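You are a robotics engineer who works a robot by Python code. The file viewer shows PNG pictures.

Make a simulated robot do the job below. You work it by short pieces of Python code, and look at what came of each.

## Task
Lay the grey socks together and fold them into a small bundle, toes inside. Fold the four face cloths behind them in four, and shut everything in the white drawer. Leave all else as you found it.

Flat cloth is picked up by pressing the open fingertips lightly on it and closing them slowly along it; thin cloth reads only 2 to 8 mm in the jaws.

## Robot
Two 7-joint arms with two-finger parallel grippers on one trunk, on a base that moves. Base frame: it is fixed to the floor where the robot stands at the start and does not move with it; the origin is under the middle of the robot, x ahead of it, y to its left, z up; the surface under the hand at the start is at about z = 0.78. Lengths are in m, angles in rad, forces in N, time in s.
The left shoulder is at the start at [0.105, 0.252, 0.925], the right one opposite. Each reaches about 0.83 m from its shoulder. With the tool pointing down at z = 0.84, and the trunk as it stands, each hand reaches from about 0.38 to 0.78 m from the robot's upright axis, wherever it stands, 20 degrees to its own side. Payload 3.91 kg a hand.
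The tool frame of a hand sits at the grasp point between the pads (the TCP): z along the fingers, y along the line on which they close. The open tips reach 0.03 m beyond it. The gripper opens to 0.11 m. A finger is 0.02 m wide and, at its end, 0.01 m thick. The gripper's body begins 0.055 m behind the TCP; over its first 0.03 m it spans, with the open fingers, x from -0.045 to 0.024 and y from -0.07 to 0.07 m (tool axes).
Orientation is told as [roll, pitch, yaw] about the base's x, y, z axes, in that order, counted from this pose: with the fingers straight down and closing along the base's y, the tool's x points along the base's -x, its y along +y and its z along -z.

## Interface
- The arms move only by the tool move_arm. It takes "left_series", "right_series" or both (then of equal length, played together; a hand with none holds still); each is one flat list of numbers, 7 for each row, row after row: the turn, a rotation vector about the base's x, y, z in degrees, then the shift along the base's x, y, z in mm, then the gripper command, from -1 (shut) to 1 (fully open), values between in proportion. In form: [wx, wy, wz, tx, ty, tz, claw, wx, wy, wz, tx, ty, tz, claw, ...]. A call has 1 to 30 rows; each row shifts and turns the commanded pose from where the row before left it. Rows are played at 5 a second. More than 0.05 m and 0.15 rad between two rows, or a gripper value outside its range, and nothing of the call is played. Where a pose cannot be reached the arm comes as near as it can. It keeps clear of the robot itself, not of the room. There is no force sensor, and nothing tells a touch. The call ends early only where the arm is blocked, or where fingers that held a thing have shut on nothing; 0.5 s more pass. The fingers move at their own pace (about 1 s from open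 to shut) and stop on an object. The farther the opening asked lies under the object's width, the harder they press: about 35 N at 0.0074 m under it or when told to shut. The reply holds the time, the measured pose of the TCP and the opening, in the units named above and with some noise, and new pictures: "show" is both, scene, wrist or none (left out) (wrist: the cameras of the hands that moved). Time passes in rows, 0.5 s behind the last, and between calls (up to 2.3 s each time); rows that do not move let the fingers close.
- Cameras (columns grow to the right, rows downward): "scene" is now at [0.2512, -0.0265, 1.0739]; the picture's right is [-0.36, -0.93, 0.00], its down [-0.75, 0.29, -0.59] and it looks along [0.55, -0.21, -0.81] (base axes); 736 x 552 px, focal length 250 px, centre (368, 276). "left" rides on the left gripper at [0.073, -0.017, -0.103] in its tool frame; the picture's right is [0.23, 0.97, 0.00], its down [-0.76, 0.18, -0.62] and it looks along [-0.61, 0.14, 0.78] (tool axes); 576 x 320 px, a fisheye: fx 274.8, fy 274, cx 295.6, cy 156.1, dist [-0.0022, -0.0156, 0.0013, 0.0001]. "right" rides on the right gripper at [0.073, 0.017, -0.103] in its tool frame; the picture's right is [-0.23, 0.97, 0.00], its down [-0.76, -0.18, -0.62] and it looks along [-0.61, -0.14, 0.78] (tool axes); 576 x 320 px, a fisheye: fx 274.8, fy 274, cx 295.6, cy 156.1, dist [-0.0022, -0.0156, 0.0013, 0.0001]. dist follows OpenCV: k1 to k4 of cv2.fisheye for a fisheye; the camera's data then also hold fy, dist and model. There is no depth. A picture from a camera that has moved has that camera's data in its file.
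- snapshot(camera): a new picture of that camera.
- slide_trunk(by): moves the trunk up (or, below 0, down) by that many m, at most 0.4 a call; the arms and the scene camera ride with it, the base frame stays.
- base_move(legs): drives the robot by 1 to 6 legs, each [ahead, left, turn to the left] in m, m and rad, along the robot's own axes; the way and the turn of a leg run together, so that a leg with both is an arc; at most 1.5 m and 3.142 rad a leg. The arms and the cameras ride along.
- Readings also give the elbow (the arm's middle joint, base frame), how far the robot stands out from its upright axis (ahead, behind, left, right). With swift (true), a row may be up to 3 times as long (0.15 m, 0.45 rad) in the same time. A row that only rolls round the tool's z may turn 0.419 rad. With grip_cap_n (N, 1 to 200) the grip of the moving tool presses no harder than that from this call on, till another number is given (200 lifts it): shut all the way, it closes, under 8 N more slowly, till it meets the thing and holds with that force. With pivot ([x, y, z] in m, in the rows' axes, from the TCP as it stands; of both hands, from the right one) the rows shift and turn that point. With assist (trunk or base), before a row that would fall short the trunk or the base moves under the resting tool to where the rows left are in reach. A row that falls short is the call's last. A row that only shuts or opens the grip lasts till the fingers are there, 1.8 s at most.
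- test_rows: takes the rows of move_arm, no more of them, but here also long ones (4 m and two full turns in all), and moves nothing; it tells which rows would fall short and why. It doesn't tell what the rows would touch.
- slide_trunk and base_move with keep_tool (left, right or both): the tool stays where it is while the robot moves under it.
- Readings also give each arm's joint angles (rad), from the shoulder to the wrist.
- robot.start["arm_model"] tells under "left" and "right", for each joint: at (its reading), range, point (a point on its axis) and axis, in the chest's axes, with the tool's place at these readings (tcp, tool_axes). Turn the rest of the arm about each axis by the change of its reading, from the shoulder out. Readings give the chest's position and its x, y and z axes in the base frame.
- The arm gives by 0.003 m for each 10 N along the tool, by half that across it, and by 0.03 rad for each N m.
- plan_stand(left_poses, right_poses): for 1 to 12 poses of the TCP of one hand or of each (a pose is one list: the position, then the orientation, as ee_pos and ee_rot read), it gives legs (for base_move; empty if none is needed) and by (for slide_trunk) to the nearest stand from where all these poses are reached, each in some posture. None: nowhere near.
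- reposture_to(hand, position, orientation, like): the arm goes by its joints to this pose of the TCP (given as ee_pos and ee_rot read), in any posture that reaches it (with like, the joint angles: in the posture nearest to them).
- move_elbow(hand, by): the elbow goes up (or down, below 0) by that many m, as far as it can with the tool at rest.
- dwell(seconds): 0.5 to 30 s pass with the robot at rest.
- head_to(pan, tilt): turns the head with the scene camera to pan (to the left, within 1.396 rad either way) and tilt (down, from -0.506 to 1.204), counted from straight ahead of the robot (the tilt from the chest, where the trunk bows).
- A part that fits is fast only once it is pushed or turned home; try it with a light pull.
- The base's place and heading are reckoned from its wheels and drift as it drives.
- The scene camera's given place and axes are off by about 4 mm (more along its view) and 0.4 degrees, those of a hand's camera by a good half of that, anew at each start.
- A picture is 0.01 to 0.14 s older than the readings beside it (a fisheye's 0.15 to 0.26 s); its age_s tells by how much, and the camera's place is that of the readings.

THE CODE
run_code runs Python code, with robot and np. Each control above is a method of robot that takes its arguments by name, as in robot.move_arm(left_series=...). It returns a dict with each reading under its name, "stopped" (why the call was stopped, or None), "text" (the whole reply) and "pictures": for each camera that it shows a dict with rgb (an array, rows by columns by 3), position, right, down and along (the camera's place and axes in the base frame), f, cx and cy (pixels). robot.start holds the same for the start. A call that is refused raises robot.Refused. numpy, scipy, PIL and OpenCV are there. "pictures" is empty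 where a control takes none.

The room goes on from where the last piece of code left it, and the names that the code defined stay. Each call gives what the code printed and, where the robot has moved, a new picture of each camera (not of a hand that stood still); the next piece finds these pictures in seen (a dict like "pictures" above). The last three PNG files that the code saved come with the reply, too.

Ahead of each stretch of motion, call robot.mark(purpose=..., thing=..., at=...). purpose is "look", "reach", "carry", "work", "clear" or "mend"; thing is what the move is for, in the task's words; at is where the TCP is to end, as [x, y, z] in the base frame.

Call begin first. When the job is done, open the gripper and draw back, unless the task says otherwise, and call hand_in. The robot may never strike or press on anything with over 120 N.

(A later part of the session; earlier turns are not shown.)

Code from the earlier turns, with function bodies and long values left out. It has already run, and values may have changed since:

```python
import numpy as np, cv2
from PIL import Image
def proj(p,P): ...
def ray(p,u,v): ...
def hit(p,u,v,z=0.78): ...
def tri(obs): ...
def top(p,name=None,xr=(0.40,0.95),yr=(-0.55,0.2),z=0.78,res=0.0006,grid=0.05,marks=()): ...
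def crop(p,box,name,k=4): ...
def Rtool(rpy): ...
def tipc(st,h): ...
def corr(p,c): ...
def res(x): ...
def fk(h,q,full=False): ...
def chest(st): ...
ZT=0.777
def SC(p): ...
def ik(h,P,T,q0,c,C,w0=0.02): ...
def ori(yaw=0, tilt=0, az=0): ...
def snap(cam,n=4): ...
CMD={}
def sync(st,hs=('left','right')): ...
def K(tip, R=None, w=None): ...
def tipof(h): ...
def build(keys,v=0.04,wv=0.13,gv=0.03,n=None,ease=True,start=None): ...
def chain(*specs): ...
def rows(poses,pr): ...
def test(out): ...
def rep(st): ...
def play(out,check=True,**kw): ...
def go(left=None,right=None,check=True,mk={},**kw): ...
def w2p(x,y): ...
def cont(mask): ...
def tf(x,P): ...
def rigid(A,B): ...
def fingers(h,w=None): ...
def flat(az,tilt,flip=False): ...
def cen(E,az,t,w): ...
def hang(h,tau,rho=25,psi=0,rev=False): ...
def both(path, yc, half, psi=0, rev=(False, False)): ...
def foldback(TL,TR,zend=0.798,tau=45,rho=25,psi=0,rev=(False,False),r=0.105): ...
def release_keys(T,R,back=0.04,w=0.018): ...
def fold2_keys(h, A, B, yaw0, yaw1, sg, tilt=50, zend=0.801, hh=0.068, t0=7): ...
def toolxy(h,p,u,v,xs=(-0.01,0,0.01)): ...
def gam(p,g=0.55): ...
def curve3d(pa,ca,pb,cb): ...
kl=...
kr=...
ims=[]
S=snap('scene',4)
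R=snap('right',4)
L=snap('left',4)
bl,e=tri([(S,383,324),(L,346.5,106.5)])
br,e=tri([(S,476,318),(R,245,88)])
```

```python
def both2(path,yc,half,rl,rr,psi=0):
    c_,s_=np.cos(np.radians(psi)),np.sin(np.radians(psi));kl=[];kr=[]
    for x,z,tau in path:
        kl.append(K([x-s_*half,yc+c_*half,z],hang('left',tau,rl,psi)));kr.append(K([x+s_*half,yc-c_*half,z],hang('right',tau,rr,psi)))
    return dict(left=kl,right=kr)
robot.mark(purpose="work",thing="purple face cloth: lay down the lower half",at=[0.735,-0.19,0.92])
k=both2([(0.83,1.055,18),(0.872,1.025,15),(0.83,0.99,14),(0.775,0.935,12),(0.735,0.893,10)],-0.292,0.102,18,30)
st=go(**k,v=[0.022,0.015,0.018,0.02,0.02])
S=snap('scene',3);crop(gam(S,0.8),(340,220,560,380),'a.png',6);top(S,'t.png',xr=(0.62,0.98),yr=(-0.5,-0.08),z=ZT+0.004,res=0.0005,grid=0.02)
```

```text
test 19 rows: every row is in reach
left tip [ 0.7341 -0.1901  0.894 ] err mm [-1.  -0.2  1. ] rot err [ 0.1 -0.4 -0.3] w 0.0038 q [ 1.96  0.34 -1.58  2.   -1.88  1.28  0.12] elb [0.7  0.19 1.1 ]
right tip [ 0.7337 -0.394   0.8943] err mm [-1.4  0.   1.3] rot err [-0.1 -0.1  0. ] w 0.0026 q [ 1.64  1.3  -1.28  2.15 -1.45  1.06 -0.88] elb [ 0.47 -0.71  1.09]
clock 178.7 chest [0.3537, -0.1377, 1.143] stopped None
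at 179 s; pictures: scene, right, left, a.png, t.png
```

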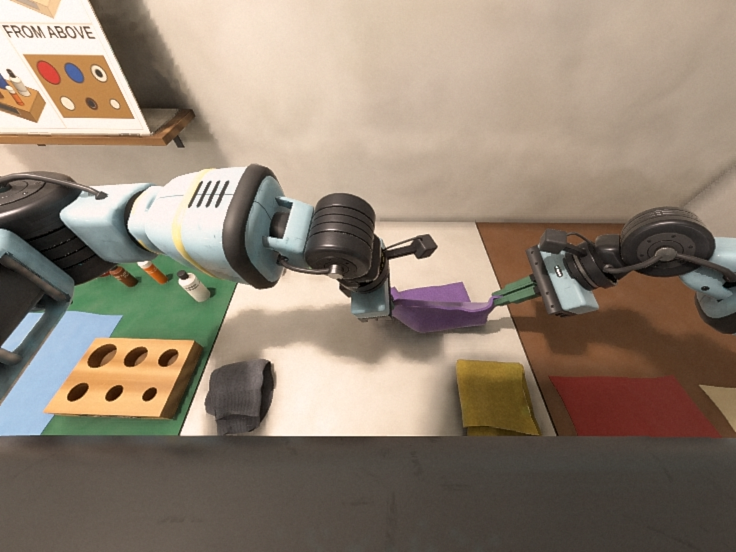

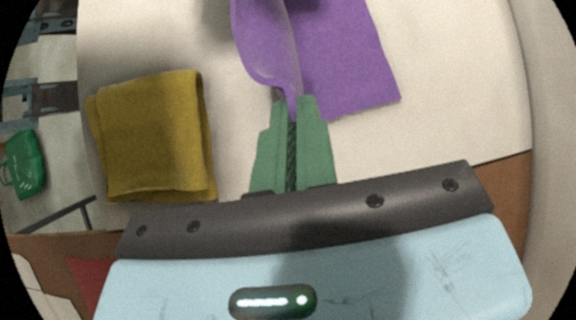

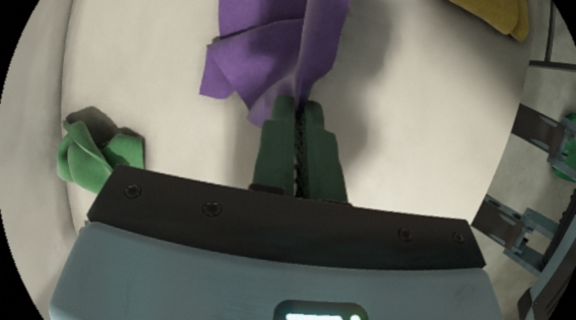

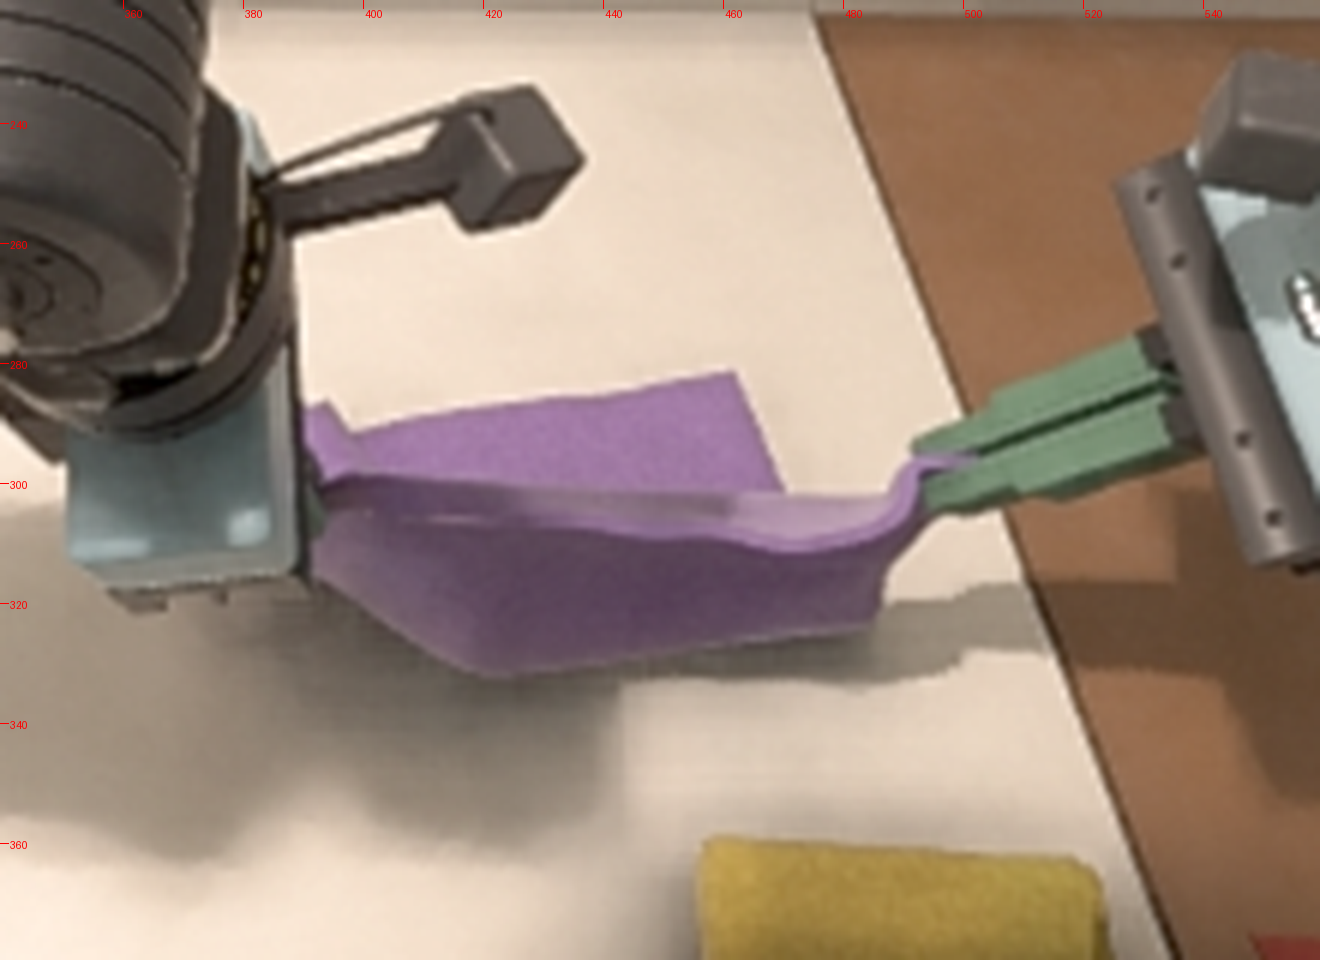

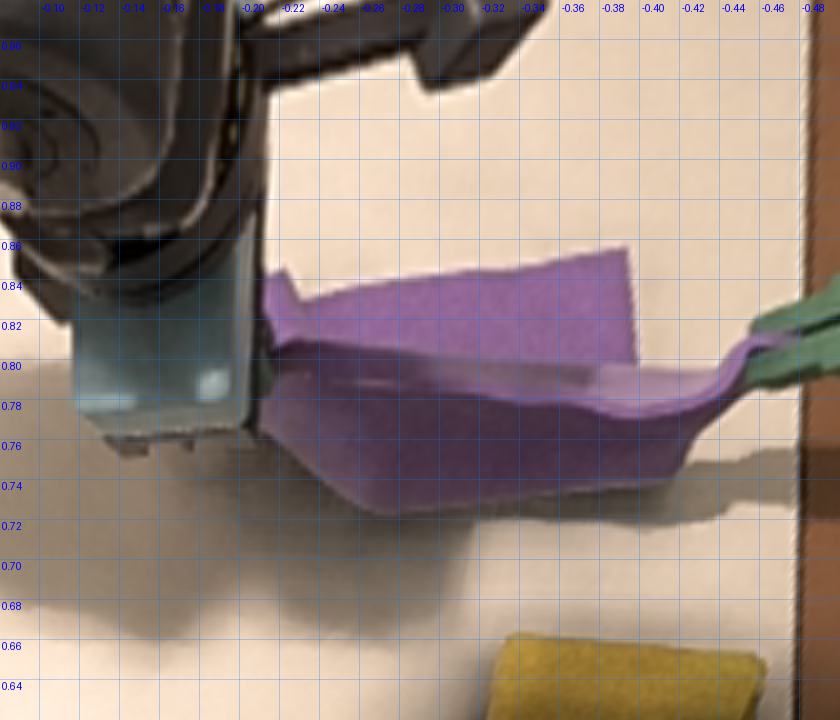

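```python
import inspect
ps=snap('scene',1); pl=snap('left',1); pr=snap('right',1)
from PIL import Image
Image.fromarray(ps['rgb']).save('a_scene.png'); Image.fromarray(pl['rgb']).resize((1152,640)).save('a_left.png'); Image.fromarray(pr['rgb']).resize((1152,640)).save('a_right.png')
print(tipof('left'),tipof('right'))
```

```text
[ 0.735 -0.19   0.893] [ 0.735 -0.394  0.893]
at 179 s; pictures: a_scene.png, a_left.png, a_right.png
```

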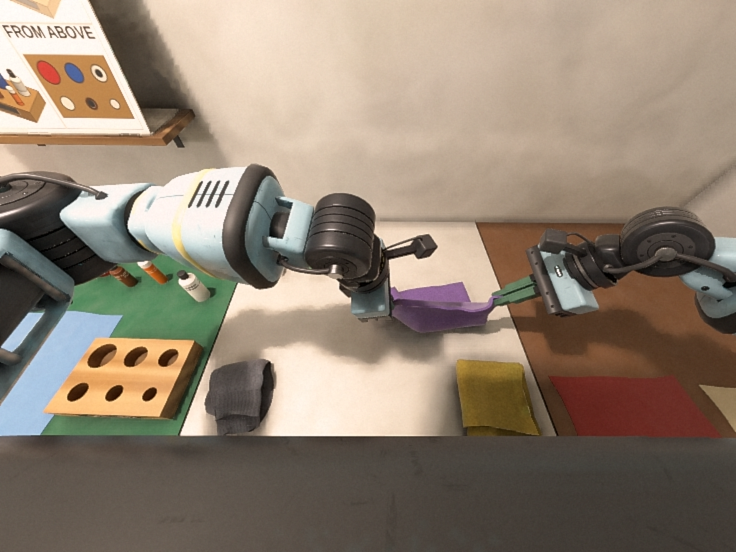

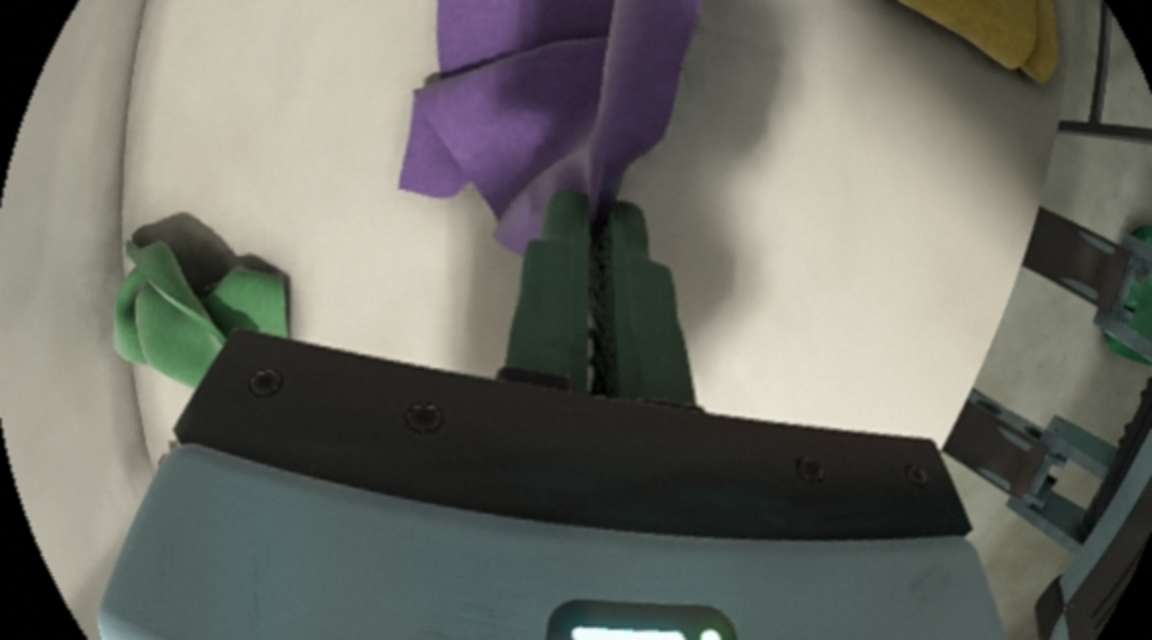

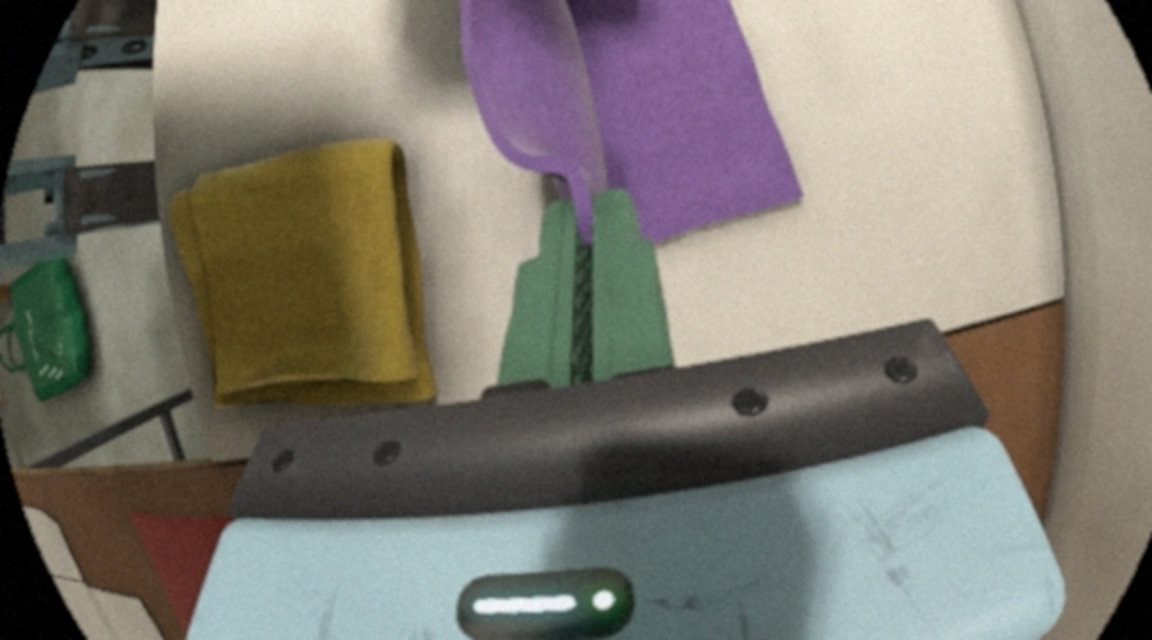

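```python
ps=snap('scene',4); pl=snap('left',4); pr=snap('right',4)
top(gam(pl,0.7),'a_left.png',xr=(0.65,0.95),yr=(-0.45,-0.1),z=0.781,res=0.0004)
top(gam(pr,0.8),'a_right.png',xr=(0.65,0.95),yr=(-0.45,-0.1),z=0.781,res=0.0004)
crop(ps,(350,250,530,360),'a_scene.png',6)
```

```text
at 179 s; pictures: a_left.png, a_right.png, a_scene.png
```

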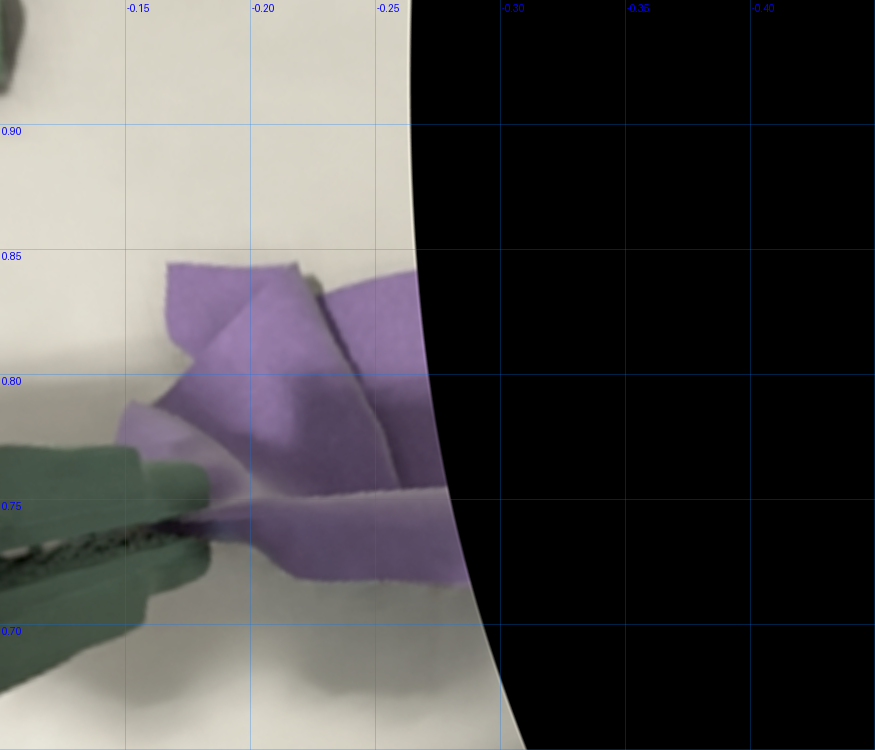

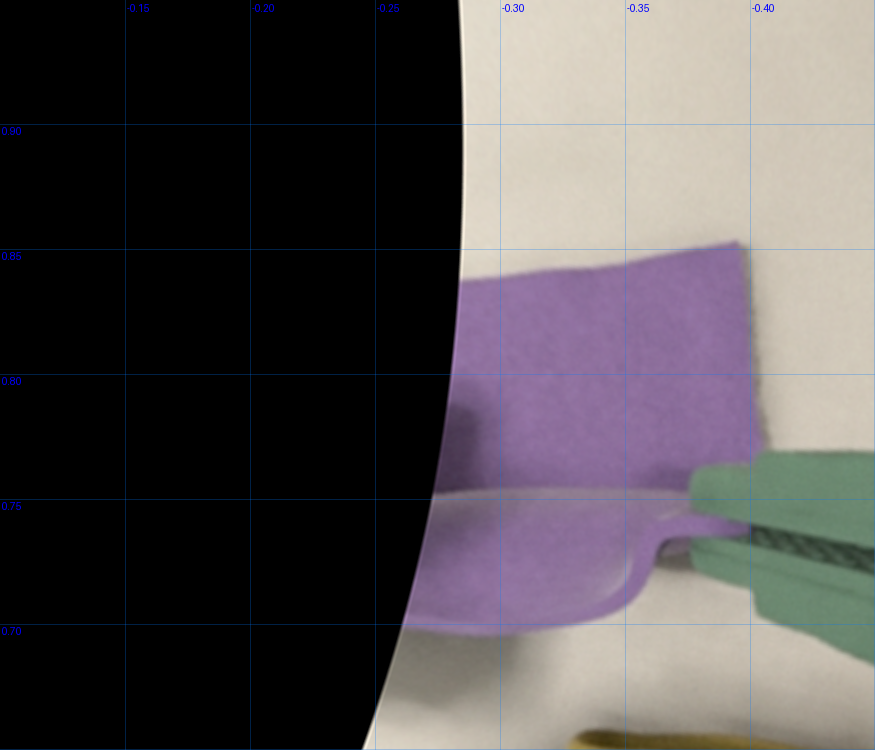

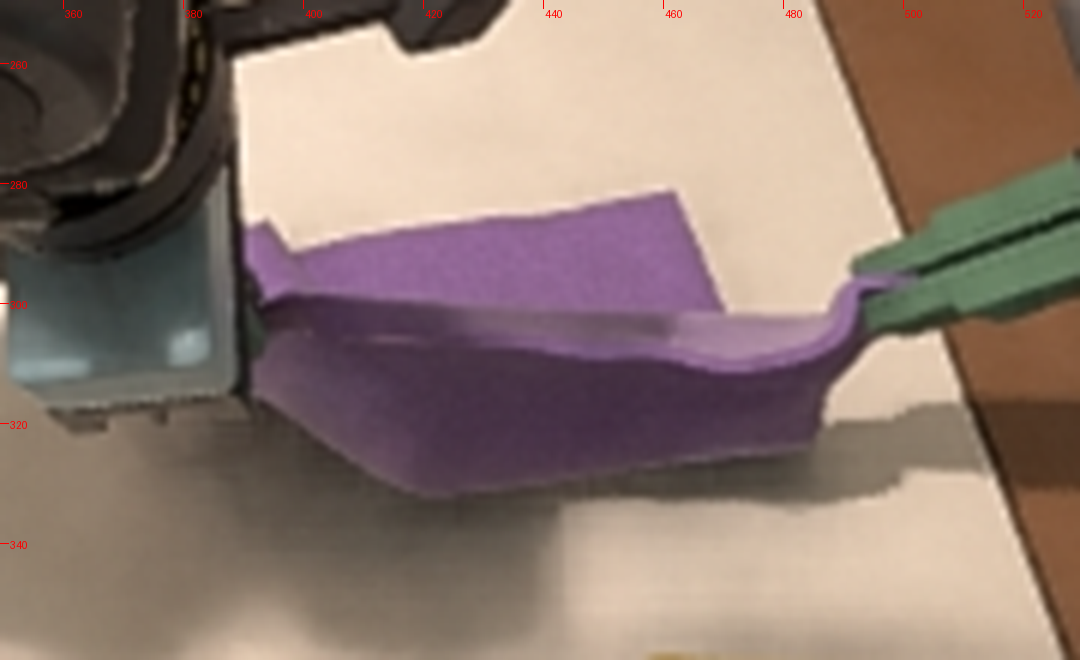

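```python
robot.mark(purpose='mend',thing='purple face cloth',at=[0.61,-0.165,0.82])
kl=[K([0.675,-0.18,0.85],hang('left',20,20)),K([0.615,-0.172,0.803],hang('left',30,22))]
kr=[K([0.685,-0.383,0.86],hang('right',18,32)),K([0.635,-0.373,0.83],hang('right',22,38))]
o=build(dict(left=kl,right=kr),v=0.025)
if test(o):
    play(o,False)
    ps=snap('scene',3); pl=snap('left',3); pr=snap('right',3)
    top(gam(pl,0.7),'a_left.png',xr=(0.55,0.9),yr=(-0.45,-0.08),z=0.781,res=0.0005)
    top(gam(ps,0.8),'a_scene.png',xr=(0.55,0.9),yr=(-0.45,-0.08),z=0.781,res=0.0005)
```

```text
test 8 rows: every row is in reach
left tip [ 0.6135 -0.1716  0.8033] err mm [-1.5  0.3  0.4] rot err [0.2 0.2 0.2] w 0.0038 q [ 1.71  0.25 -1.97  2.4  -2.78  1.53  0.63] elb [0.69 0.16 1.02]
right tip [ 0.6343 -0.3725  0.8315] err mm [-0.5  0.6  1.6] rot err [-0.2  0.2  0.1] w 0.0026 q [ 1.33  1.55 -1.45  2.44 -1.8   0.49 -0.93] elb [ 0.38 -0.72  1.11]
clock 181.3 chest [0.3538, -0.1376, 1.1432] stopped None
at 182 s; pictures: scene, right, left, a_left.png, a_scene.png
```

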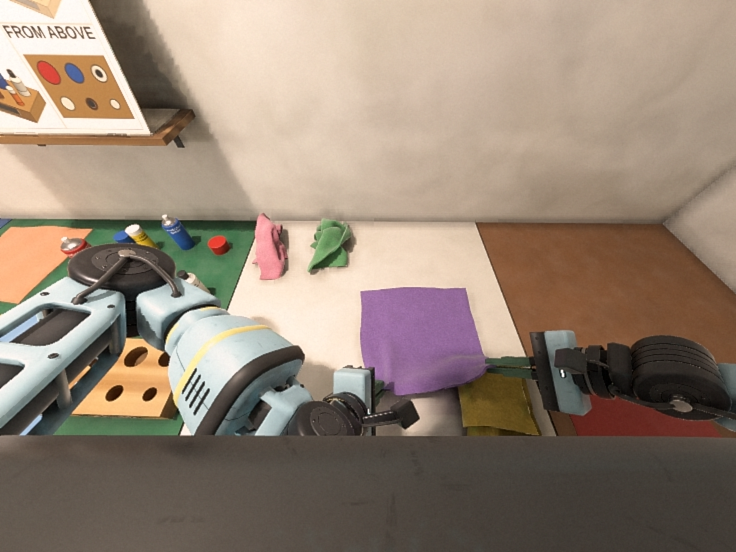

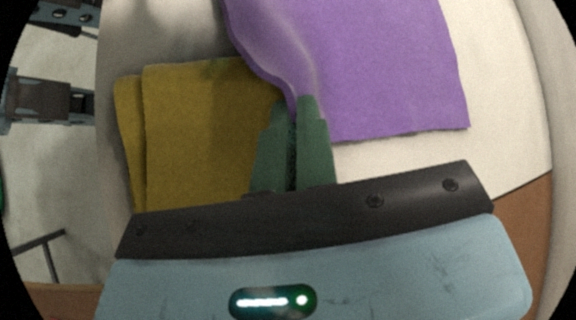

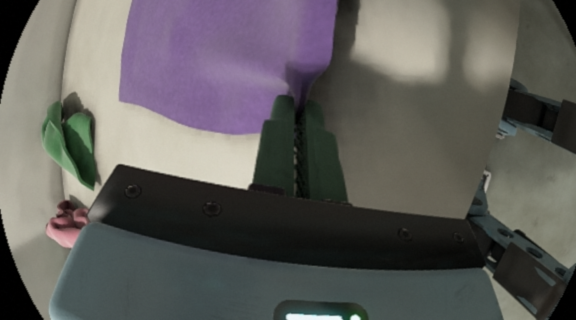

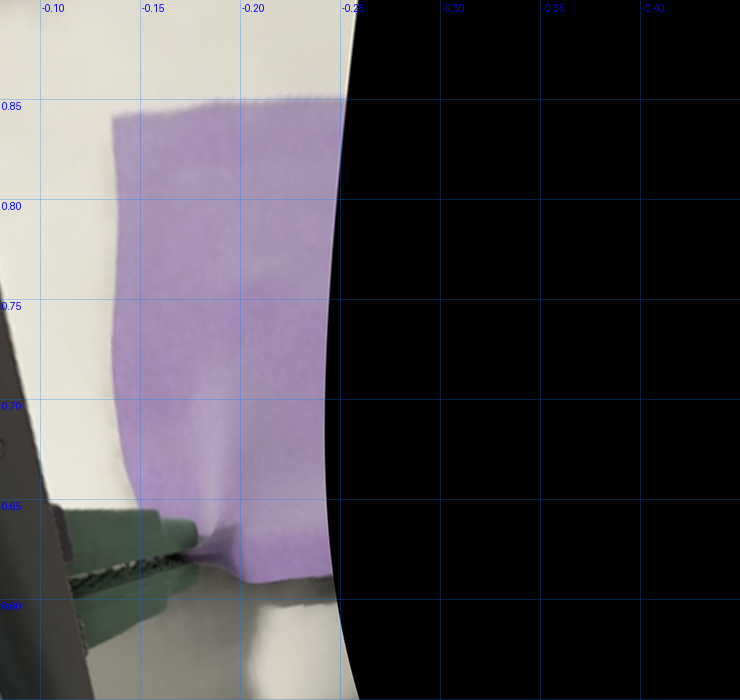

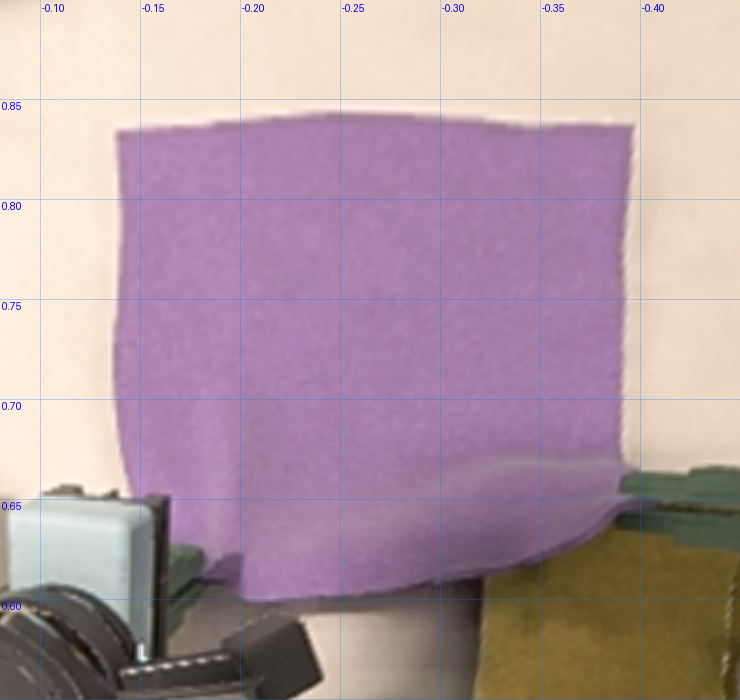

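```python
pr=snap('right',3)
top(gam(pr,0.8),'a_right.png',xr=(0.55,0.9),yr=(-0.45,-0.08),z=0.781,res=0.0005)
def foldfwd(TL,TR,tau,rl,rr,zend=0.798,t0=(30,22),hh=0.085,r0=(22,38),psi=0):
    A={h:tipof(h) for h in CMD};T=dict(left=np.array(TL),right=np.array(TR));ks={h:[] for h in CMD}
    for i,h in enumerate(('left','right')):
        for th in np.radians([40,65,90,120,150,180]):
            u=(1-np.cos(th))/2;z=A[h][2]*(1-u)+zend*u+(hh if h=='left' else hh-0.012)*np.sin(th)
            f=th/np.pi
            ks[h].append(K([*(A[h][:2]+(T[h]-A[h][:2])*u),z],hang(h,t0[i]+(tau-t0[i])*f,r0[i]+((rl,rr)[i]-r0[i])*f,psi)))
    return ks
for tau,rl,rr in((-35,22,30),(-30,25,35),(-25,25,35),(-25,35,40),(-20,25,35)):
    print(tau,rl,rr)
    ks=foldfwd((0.813,-0.168),(0.808,-0.374),tau,rl,rr)
    for h in ks:
        ks[h].append(K(ks[h][-1][0]+[0.04,0,0.012],ks[h][-1][1]))
    test(build(ks,v=0.03))
```

```text
-35 22 30
test 12 rows: every row is in reach
-30 25 35
test 12 rows: every row is in reach
-25 25 35
test 12 rows: every row is in reach
-25 35 40
test 12 rows: every row is in reach
-20 25 35
test 12 rows: every row is in reach
at 182 s; pictures: scene, a_right.png
```

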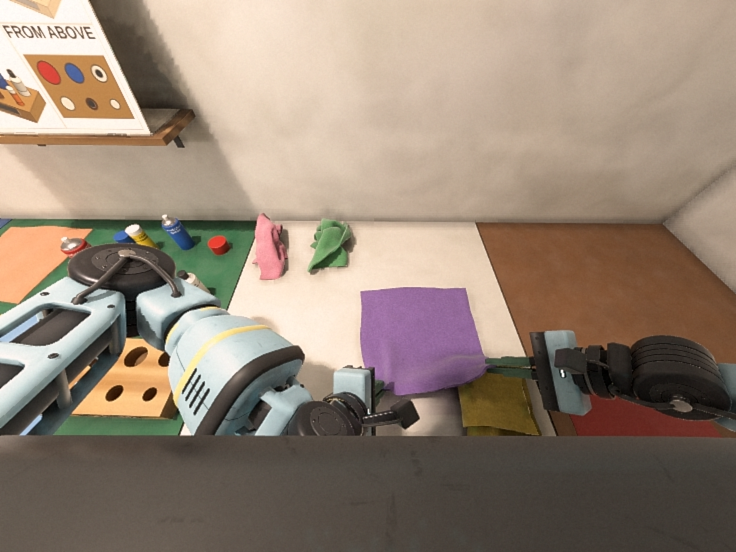

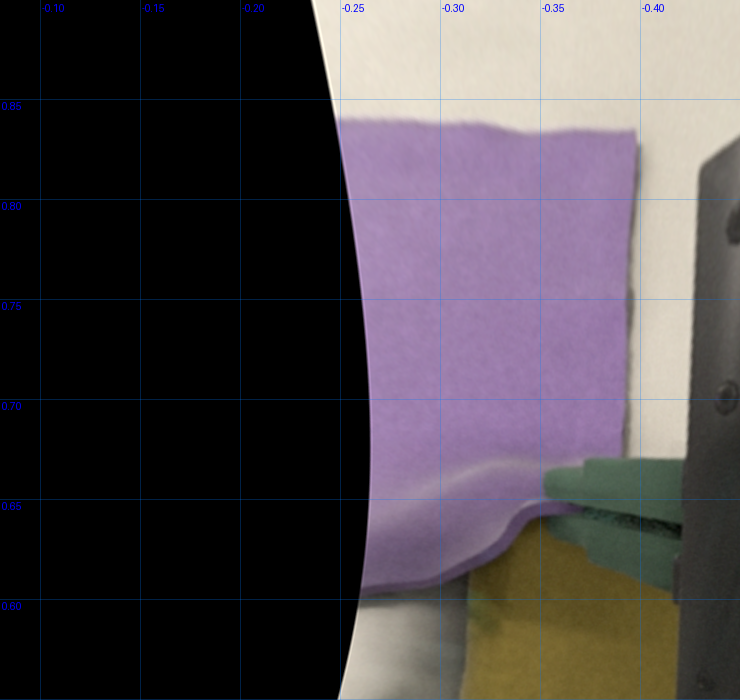

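```python
robot.mark(purpose='work',thing='purple face cloth',at=[0.825,-0.16,0.82])
ks=foldfwd((0.812,-0.168),(0.806,-0.375),-36,22,28)
go(**ks,v=0.028)
ps=snap('scene',3); pl=snap('left',3); pr=snap('right',3)
top(gam(pl,0.7),'a_left.png',xr=(0.62,0.92),yr=(-0.45,-0.08),z=0.785,res=0.0005)
top(gam(pr,0.8),'a_right.png',xr=(0.62,0.92),yr=(-0.45,-0.08),z=0.785,res=0.0005)
top(gam(ps,0.8),'a_scene.png',xr=(0.62,0.92),yr=(-0.45,-0.08),z=0.785,res=0.0005)
```

```text
test 12 rows: every row is in reach
left tip [ 0.8105 -0.1683  0.799 ] err mm [-1.4 -0.2  1. ] rot err [-0.2 -0.  -0.2] w 0.0038 q [ 1.7   0.09 -1.47  0.82 -1.16  1.57 -0.74] elb [0.69 0.1  1.03]
right tip [ 0.8045 -0.3749  0.7993] err mm [-1.5  0.2  1.4] rot err [-0.2  0.  -0. ] w 0.0026 q [ 1.68  0.6  -1.45  1.01 -1.1   1.7  -1.06] elb [ 0.63 -0.56  1.03]
clock 184.4 chest [0.3534, -0.1377, 1.1435] stopped None
at 184 s; pictures: scene, right, left, a_left.png, a_right.png, a_scene.png
```

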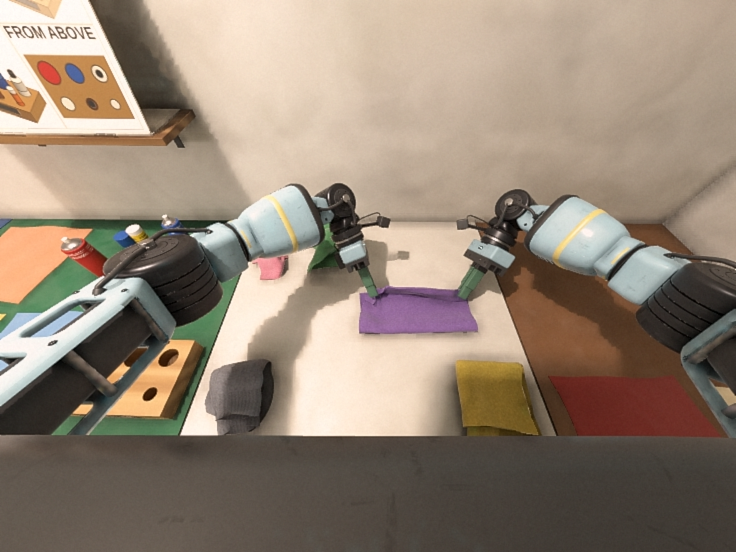

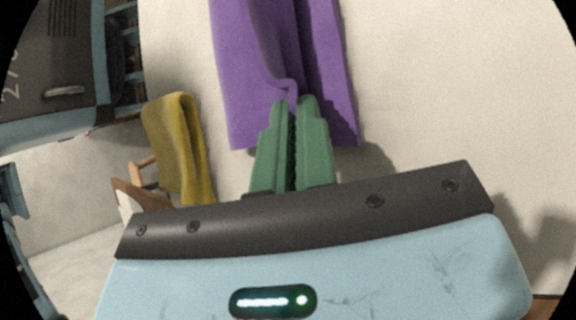

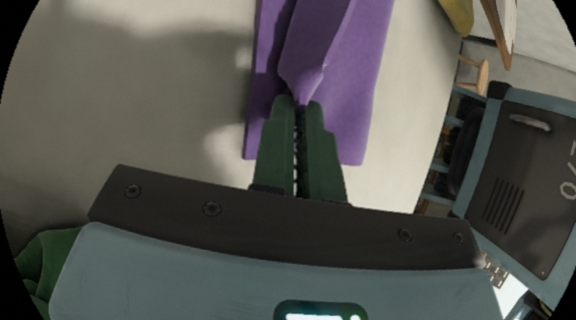

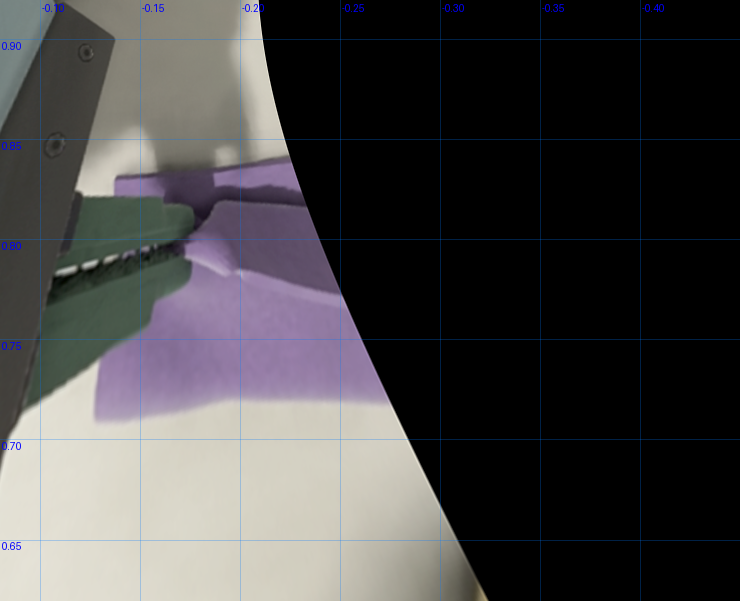

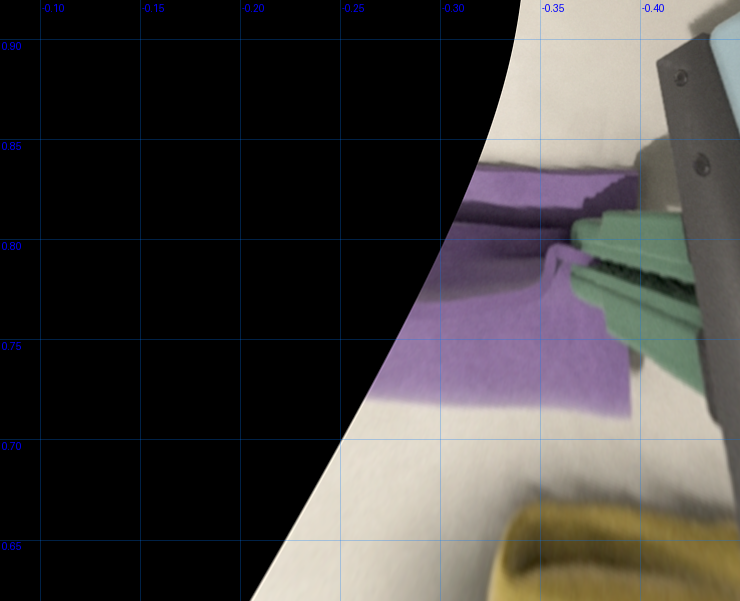

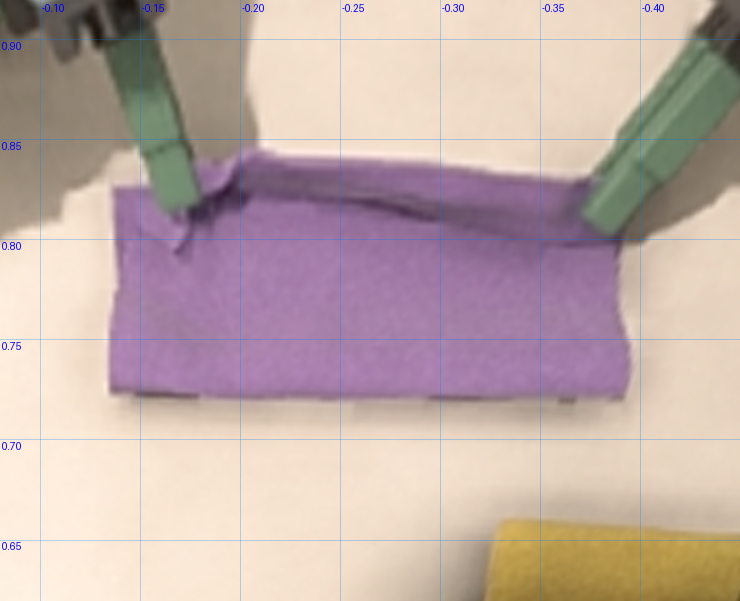

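```python
robot.mark(purpose='clear',thing='purple face cloth',at=[0.87,-0.15,0.86])
ko={};kw={}
for h in CMD:
    a,b=release_keys(tipof(h),CMD[h][1],back=0.045,w=0.018)
    ko[h]=a;kw[h]=b
    print(h,[k[0].round(3) for k in a+b])
kw['left'].append(K([0.86,-0.125,0.86],hang('left',-20,20),0.04))
kw['right'].append(K([0.85,-0.42,0.86],hang('right',-20,25),0.04))
play(chain((ko,dict(n=2,ease=False)),(kw,dict(v=[0.015,0.018,0.035]))))
ps=snap('scene',3); pl=snap('left',3); pr=snap('right',3)
top(gam(ps,0.8),'a_scene.png',xr=(0.62,0.92),yr=(-0.45,-0.08),z=0.785,res=0.0005)
```

```text
left [array([ 0.806, -0.168,  0.802]), array([ 0.825, -0.155,  0.803]), array([ 0.843, -0.143,  0.814])]
right [array([ 0.8  , -0.375,  0.802]), array([ 0.817, -0.39 ,  0.803]), array([ 0.834, -0.405,  0.814])]
test 9 rows: every row is in reach
left tip [ 0.8592 -0.1248  0.861 ] err mm [-0.7  0.2  1. ] rot err [-0.2  0.  -0.1] w 0.0397 q [ 1.86  0.26 -1.5   1.08 -1.25  1.48 -0.7 ] elb [0.71 0.16 1.08]
right tip [ 0.849  -0.4202  0.8613] err mm [-1.  -0.2  1.4] rot err [ 0.  -0.1 -0. ] w 0.0406 q [ 1.8   0.72 -1.4   1.13 -1.2   1.64 -1.12] elb [ 0.62 -0.6   1.08]
clock 186.7 chest [0.3536, -0.1377, 1.1433] stopped None
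at 187 s; pictures: scene, right, left, a_scene.png
```

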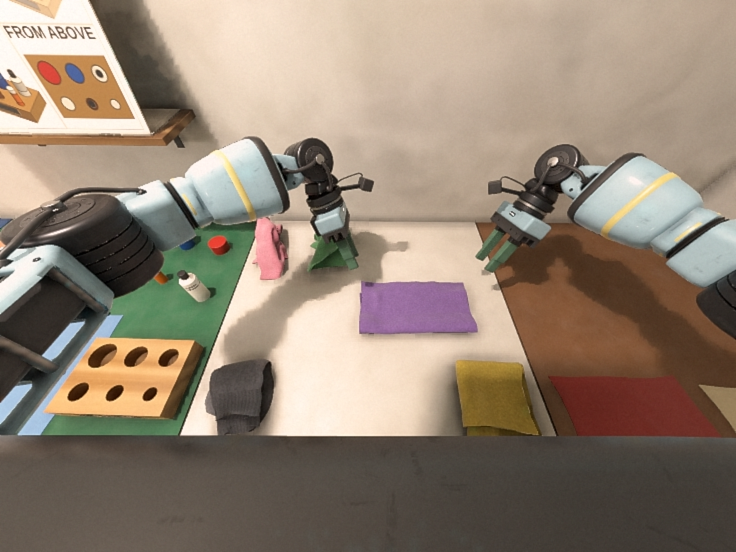

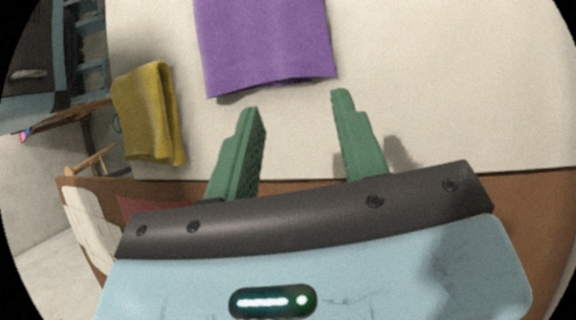

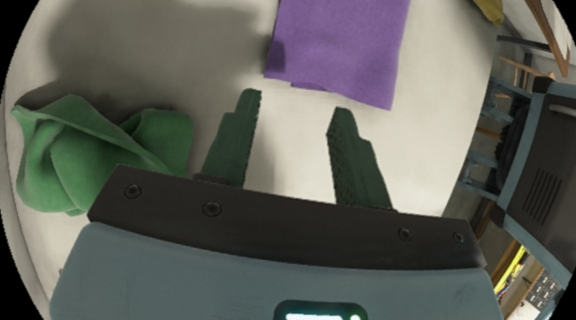

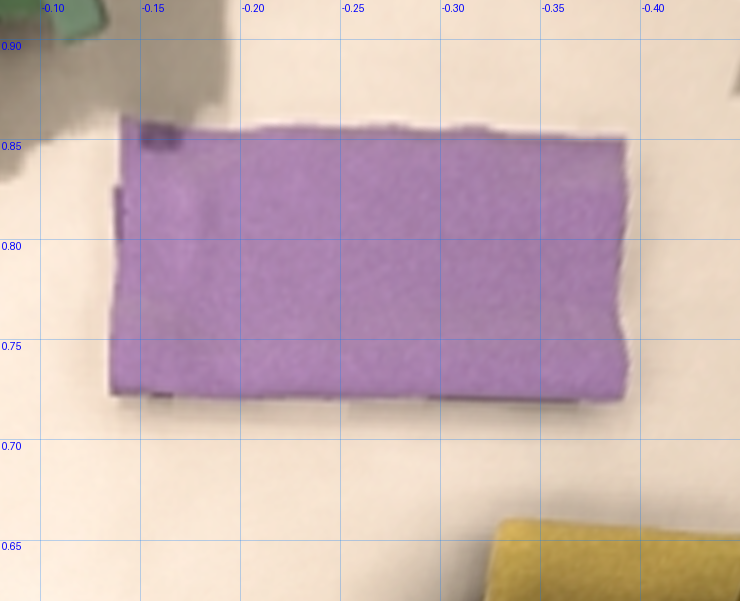

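```python
top(gam(pl,0.7),'a_left.png',xr=(0.68,0.92),yr=(-0.3,-0.08),z=0.783,res=0.0003,grid=0.02)
top(gam(pr,0.8),'a_right.png',xr=(0.68,0.92),yr=(-0.45,-0.23),z=0.783,res=0.0003,grid=0.02)
crop(gam(pl,0.7),(240,0,430,130),'a_c.png',5)
```

```text
at 187 s; pictures: a_left.png, a_right.png, a_c.png
```

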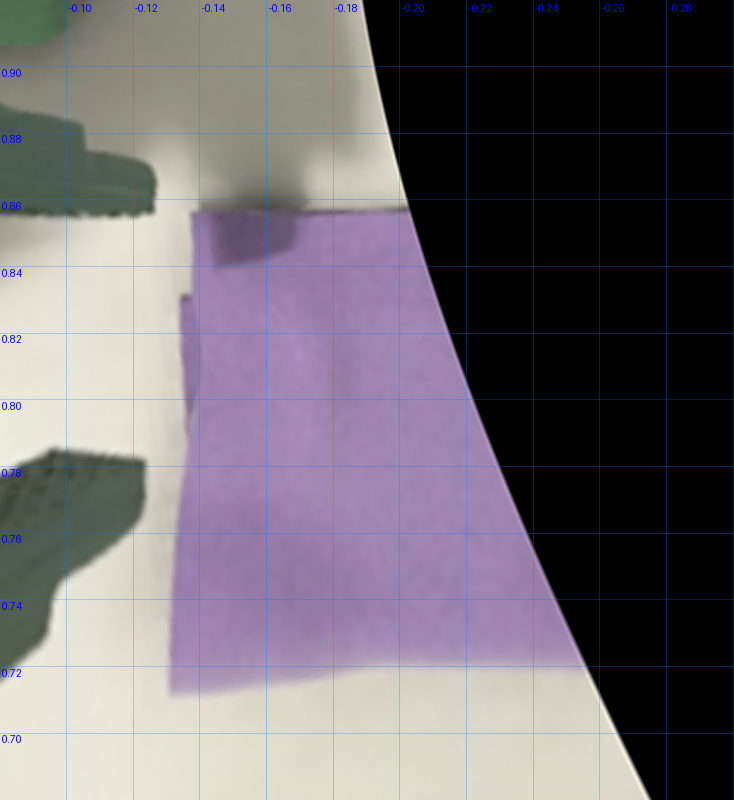

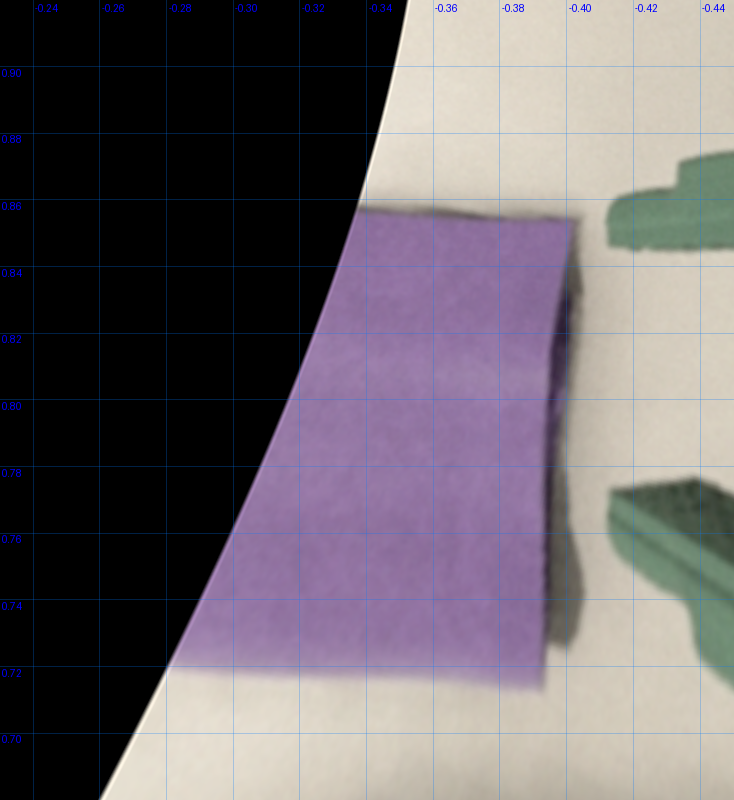

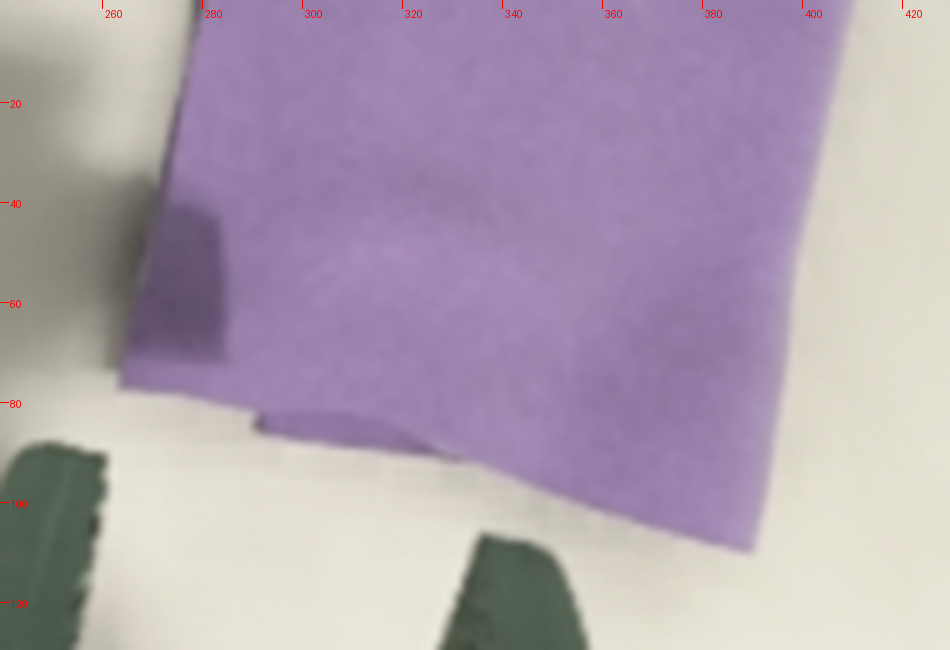

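```python
robot.mark(purpose='work',thing='purple face cloth',at=[0.842,-0.267,0.81])
Rp=ori(0,6,0)
k1=dict(right=[K([0.882,-0.31,0.835],ori(-22,3,0),0.09),K([0.879,-0.267,0.797],Rp,0.11),K([0.876,-0.267,0.7805],Rp,0.11)],
        left=[K([0.86,-0.06,0.90],ori(60,8,0),0.044),K([0.86,-0.02,0.92],ori(45,12,0),0.044),K([0.86,-0.01,0.925],ori(42,14,0),0.044)])
k2=dict(right=[K([0.846,-0.267,0.7805],Rp,0.11)])
o=chain((k1,dict(v=[0.04,0.03,0.012])),(k2,dict(n=4)))
play(o)
ps=snap('scene',3); pr=snap('right',3)
top(gam(ps,0.8),'a_scene.png',xr=(0.62,0.92),yr=(-0.45,-0.08),z=0.785,res=0.0005)
top(gam(pr,0.8),'a_right.png',xr=(0.62,0.92),yr=(-0.45,-0.08),z=0.785,res=0.0005)
```

```text
test 21 rows: every row is in reach
left tip [ 0.8591 -0.0097  0.9253] err mm [-0.9  0.4  0.3] rot err [-0.2 -0.  -0.1] w 0.0429 q [ 2.12  0.6  -1.66  1.8  -1.75  1.43 -1.16] elb [0.67 0.27 1.16]
right tip [ 0.8452 -0.2676  0.7815] err mm [-0.8 -0.7  1. ] rot err [ 0.1 -0.   0.1] w 0.1094 q [ 1.82  0.48 -1.66  1.58 -1.87  1.34 -2.02] elb [ 0.66 -0.52  1.06]
clock 191.3 chest [0.3534, -0.1378, 1.1439] stopped None
at 191 s; pictures: scene, right, left, a_scene.png, a_right.png
```

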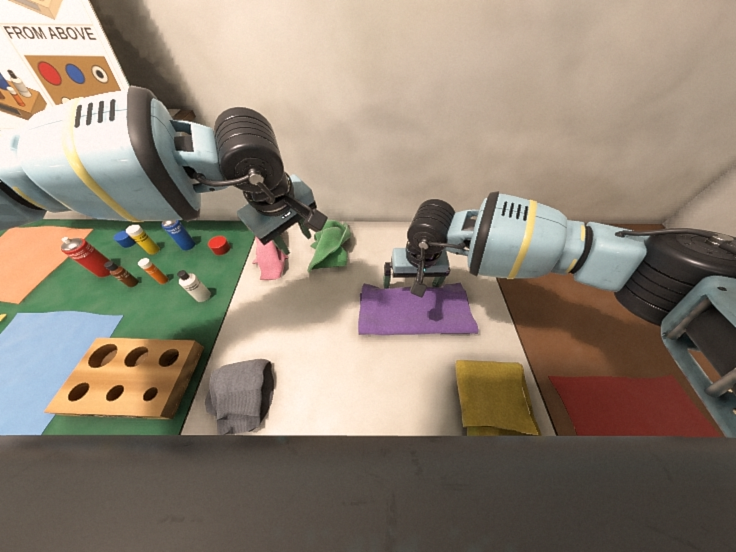

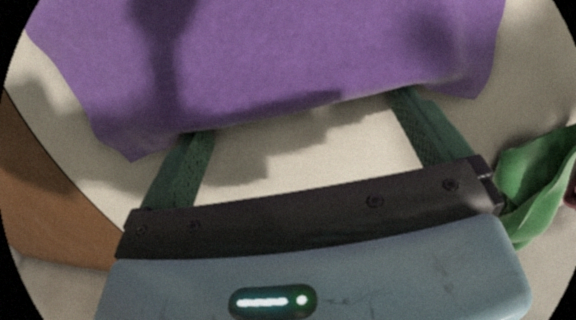

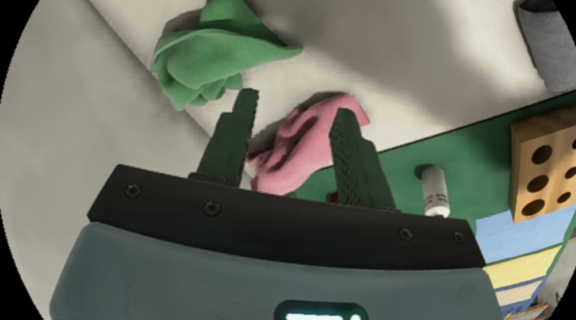

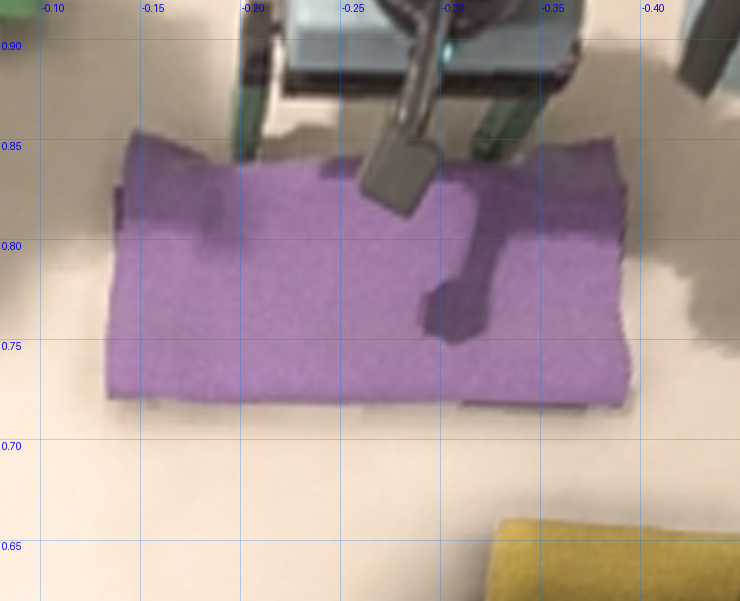

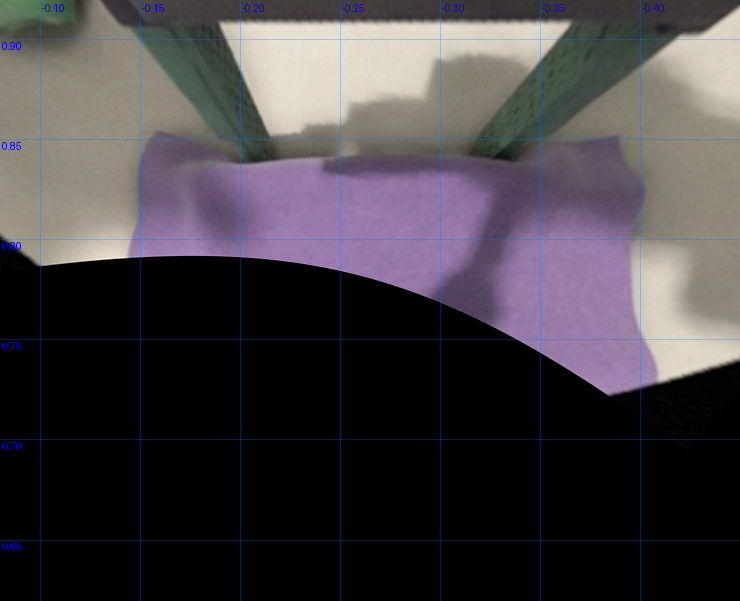

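```python
robot.mark(purpose='reach',thing='purple face cloth',at=[0.785,-0.38,0.86])
pg1=snap('left',4)
Rr=ori(0,7,90)
go(right=[K([0.872,-0.267,0.783],Rp,0.11),K([0.875,-0.29,0.825],Rp,0.10),K([0.82,-0.365,0.845],Rr,0.06),K([0.787,-0.383,0.83],Rr,0.05)],v=[0.015,0.03,0.04,0.03])
ps=snap('scene',3); pr=snap('right',3)
top(gam(ps,0.8),'a_scene.png',xr=(0.62,0.92),yr=(-0.45,-0.08),z=0.785,res=0.0005)
top(gam(pr,0.8),'a_right.png',xr=(0.62,0.92),yr=(-0.45,-0.08),z=0.785,res=0.0005)
```

```text
test 9 rows: every row is in reach
left tip [ 0.8591 -0.0097  0.9254] err mm [-0.9  0.4  0.4] rot err [-0.2 -0.  -0.1] w 0.0429 q [ 2.13  0.6  -1.66  1.8  -1.74  1.43 -1.16] elb [0.67 0.27 1.15]
right tip [ 0.7862 -0.3835  0.8312] err mm [-0.8 -0.5  1.2] rot err [0.1 0.  0.1] w 0.0502 q [ 1.85  0.9  -1.57  1.86 -1.66  1.36 -2.22] elb [ 0.58 -0.64  1.09]
clock 193.5 chest [0.3535, -0.1377, 1.143] stopped None
at 194 s; pictures: scene, right, a_scene.png, a_right.png
```

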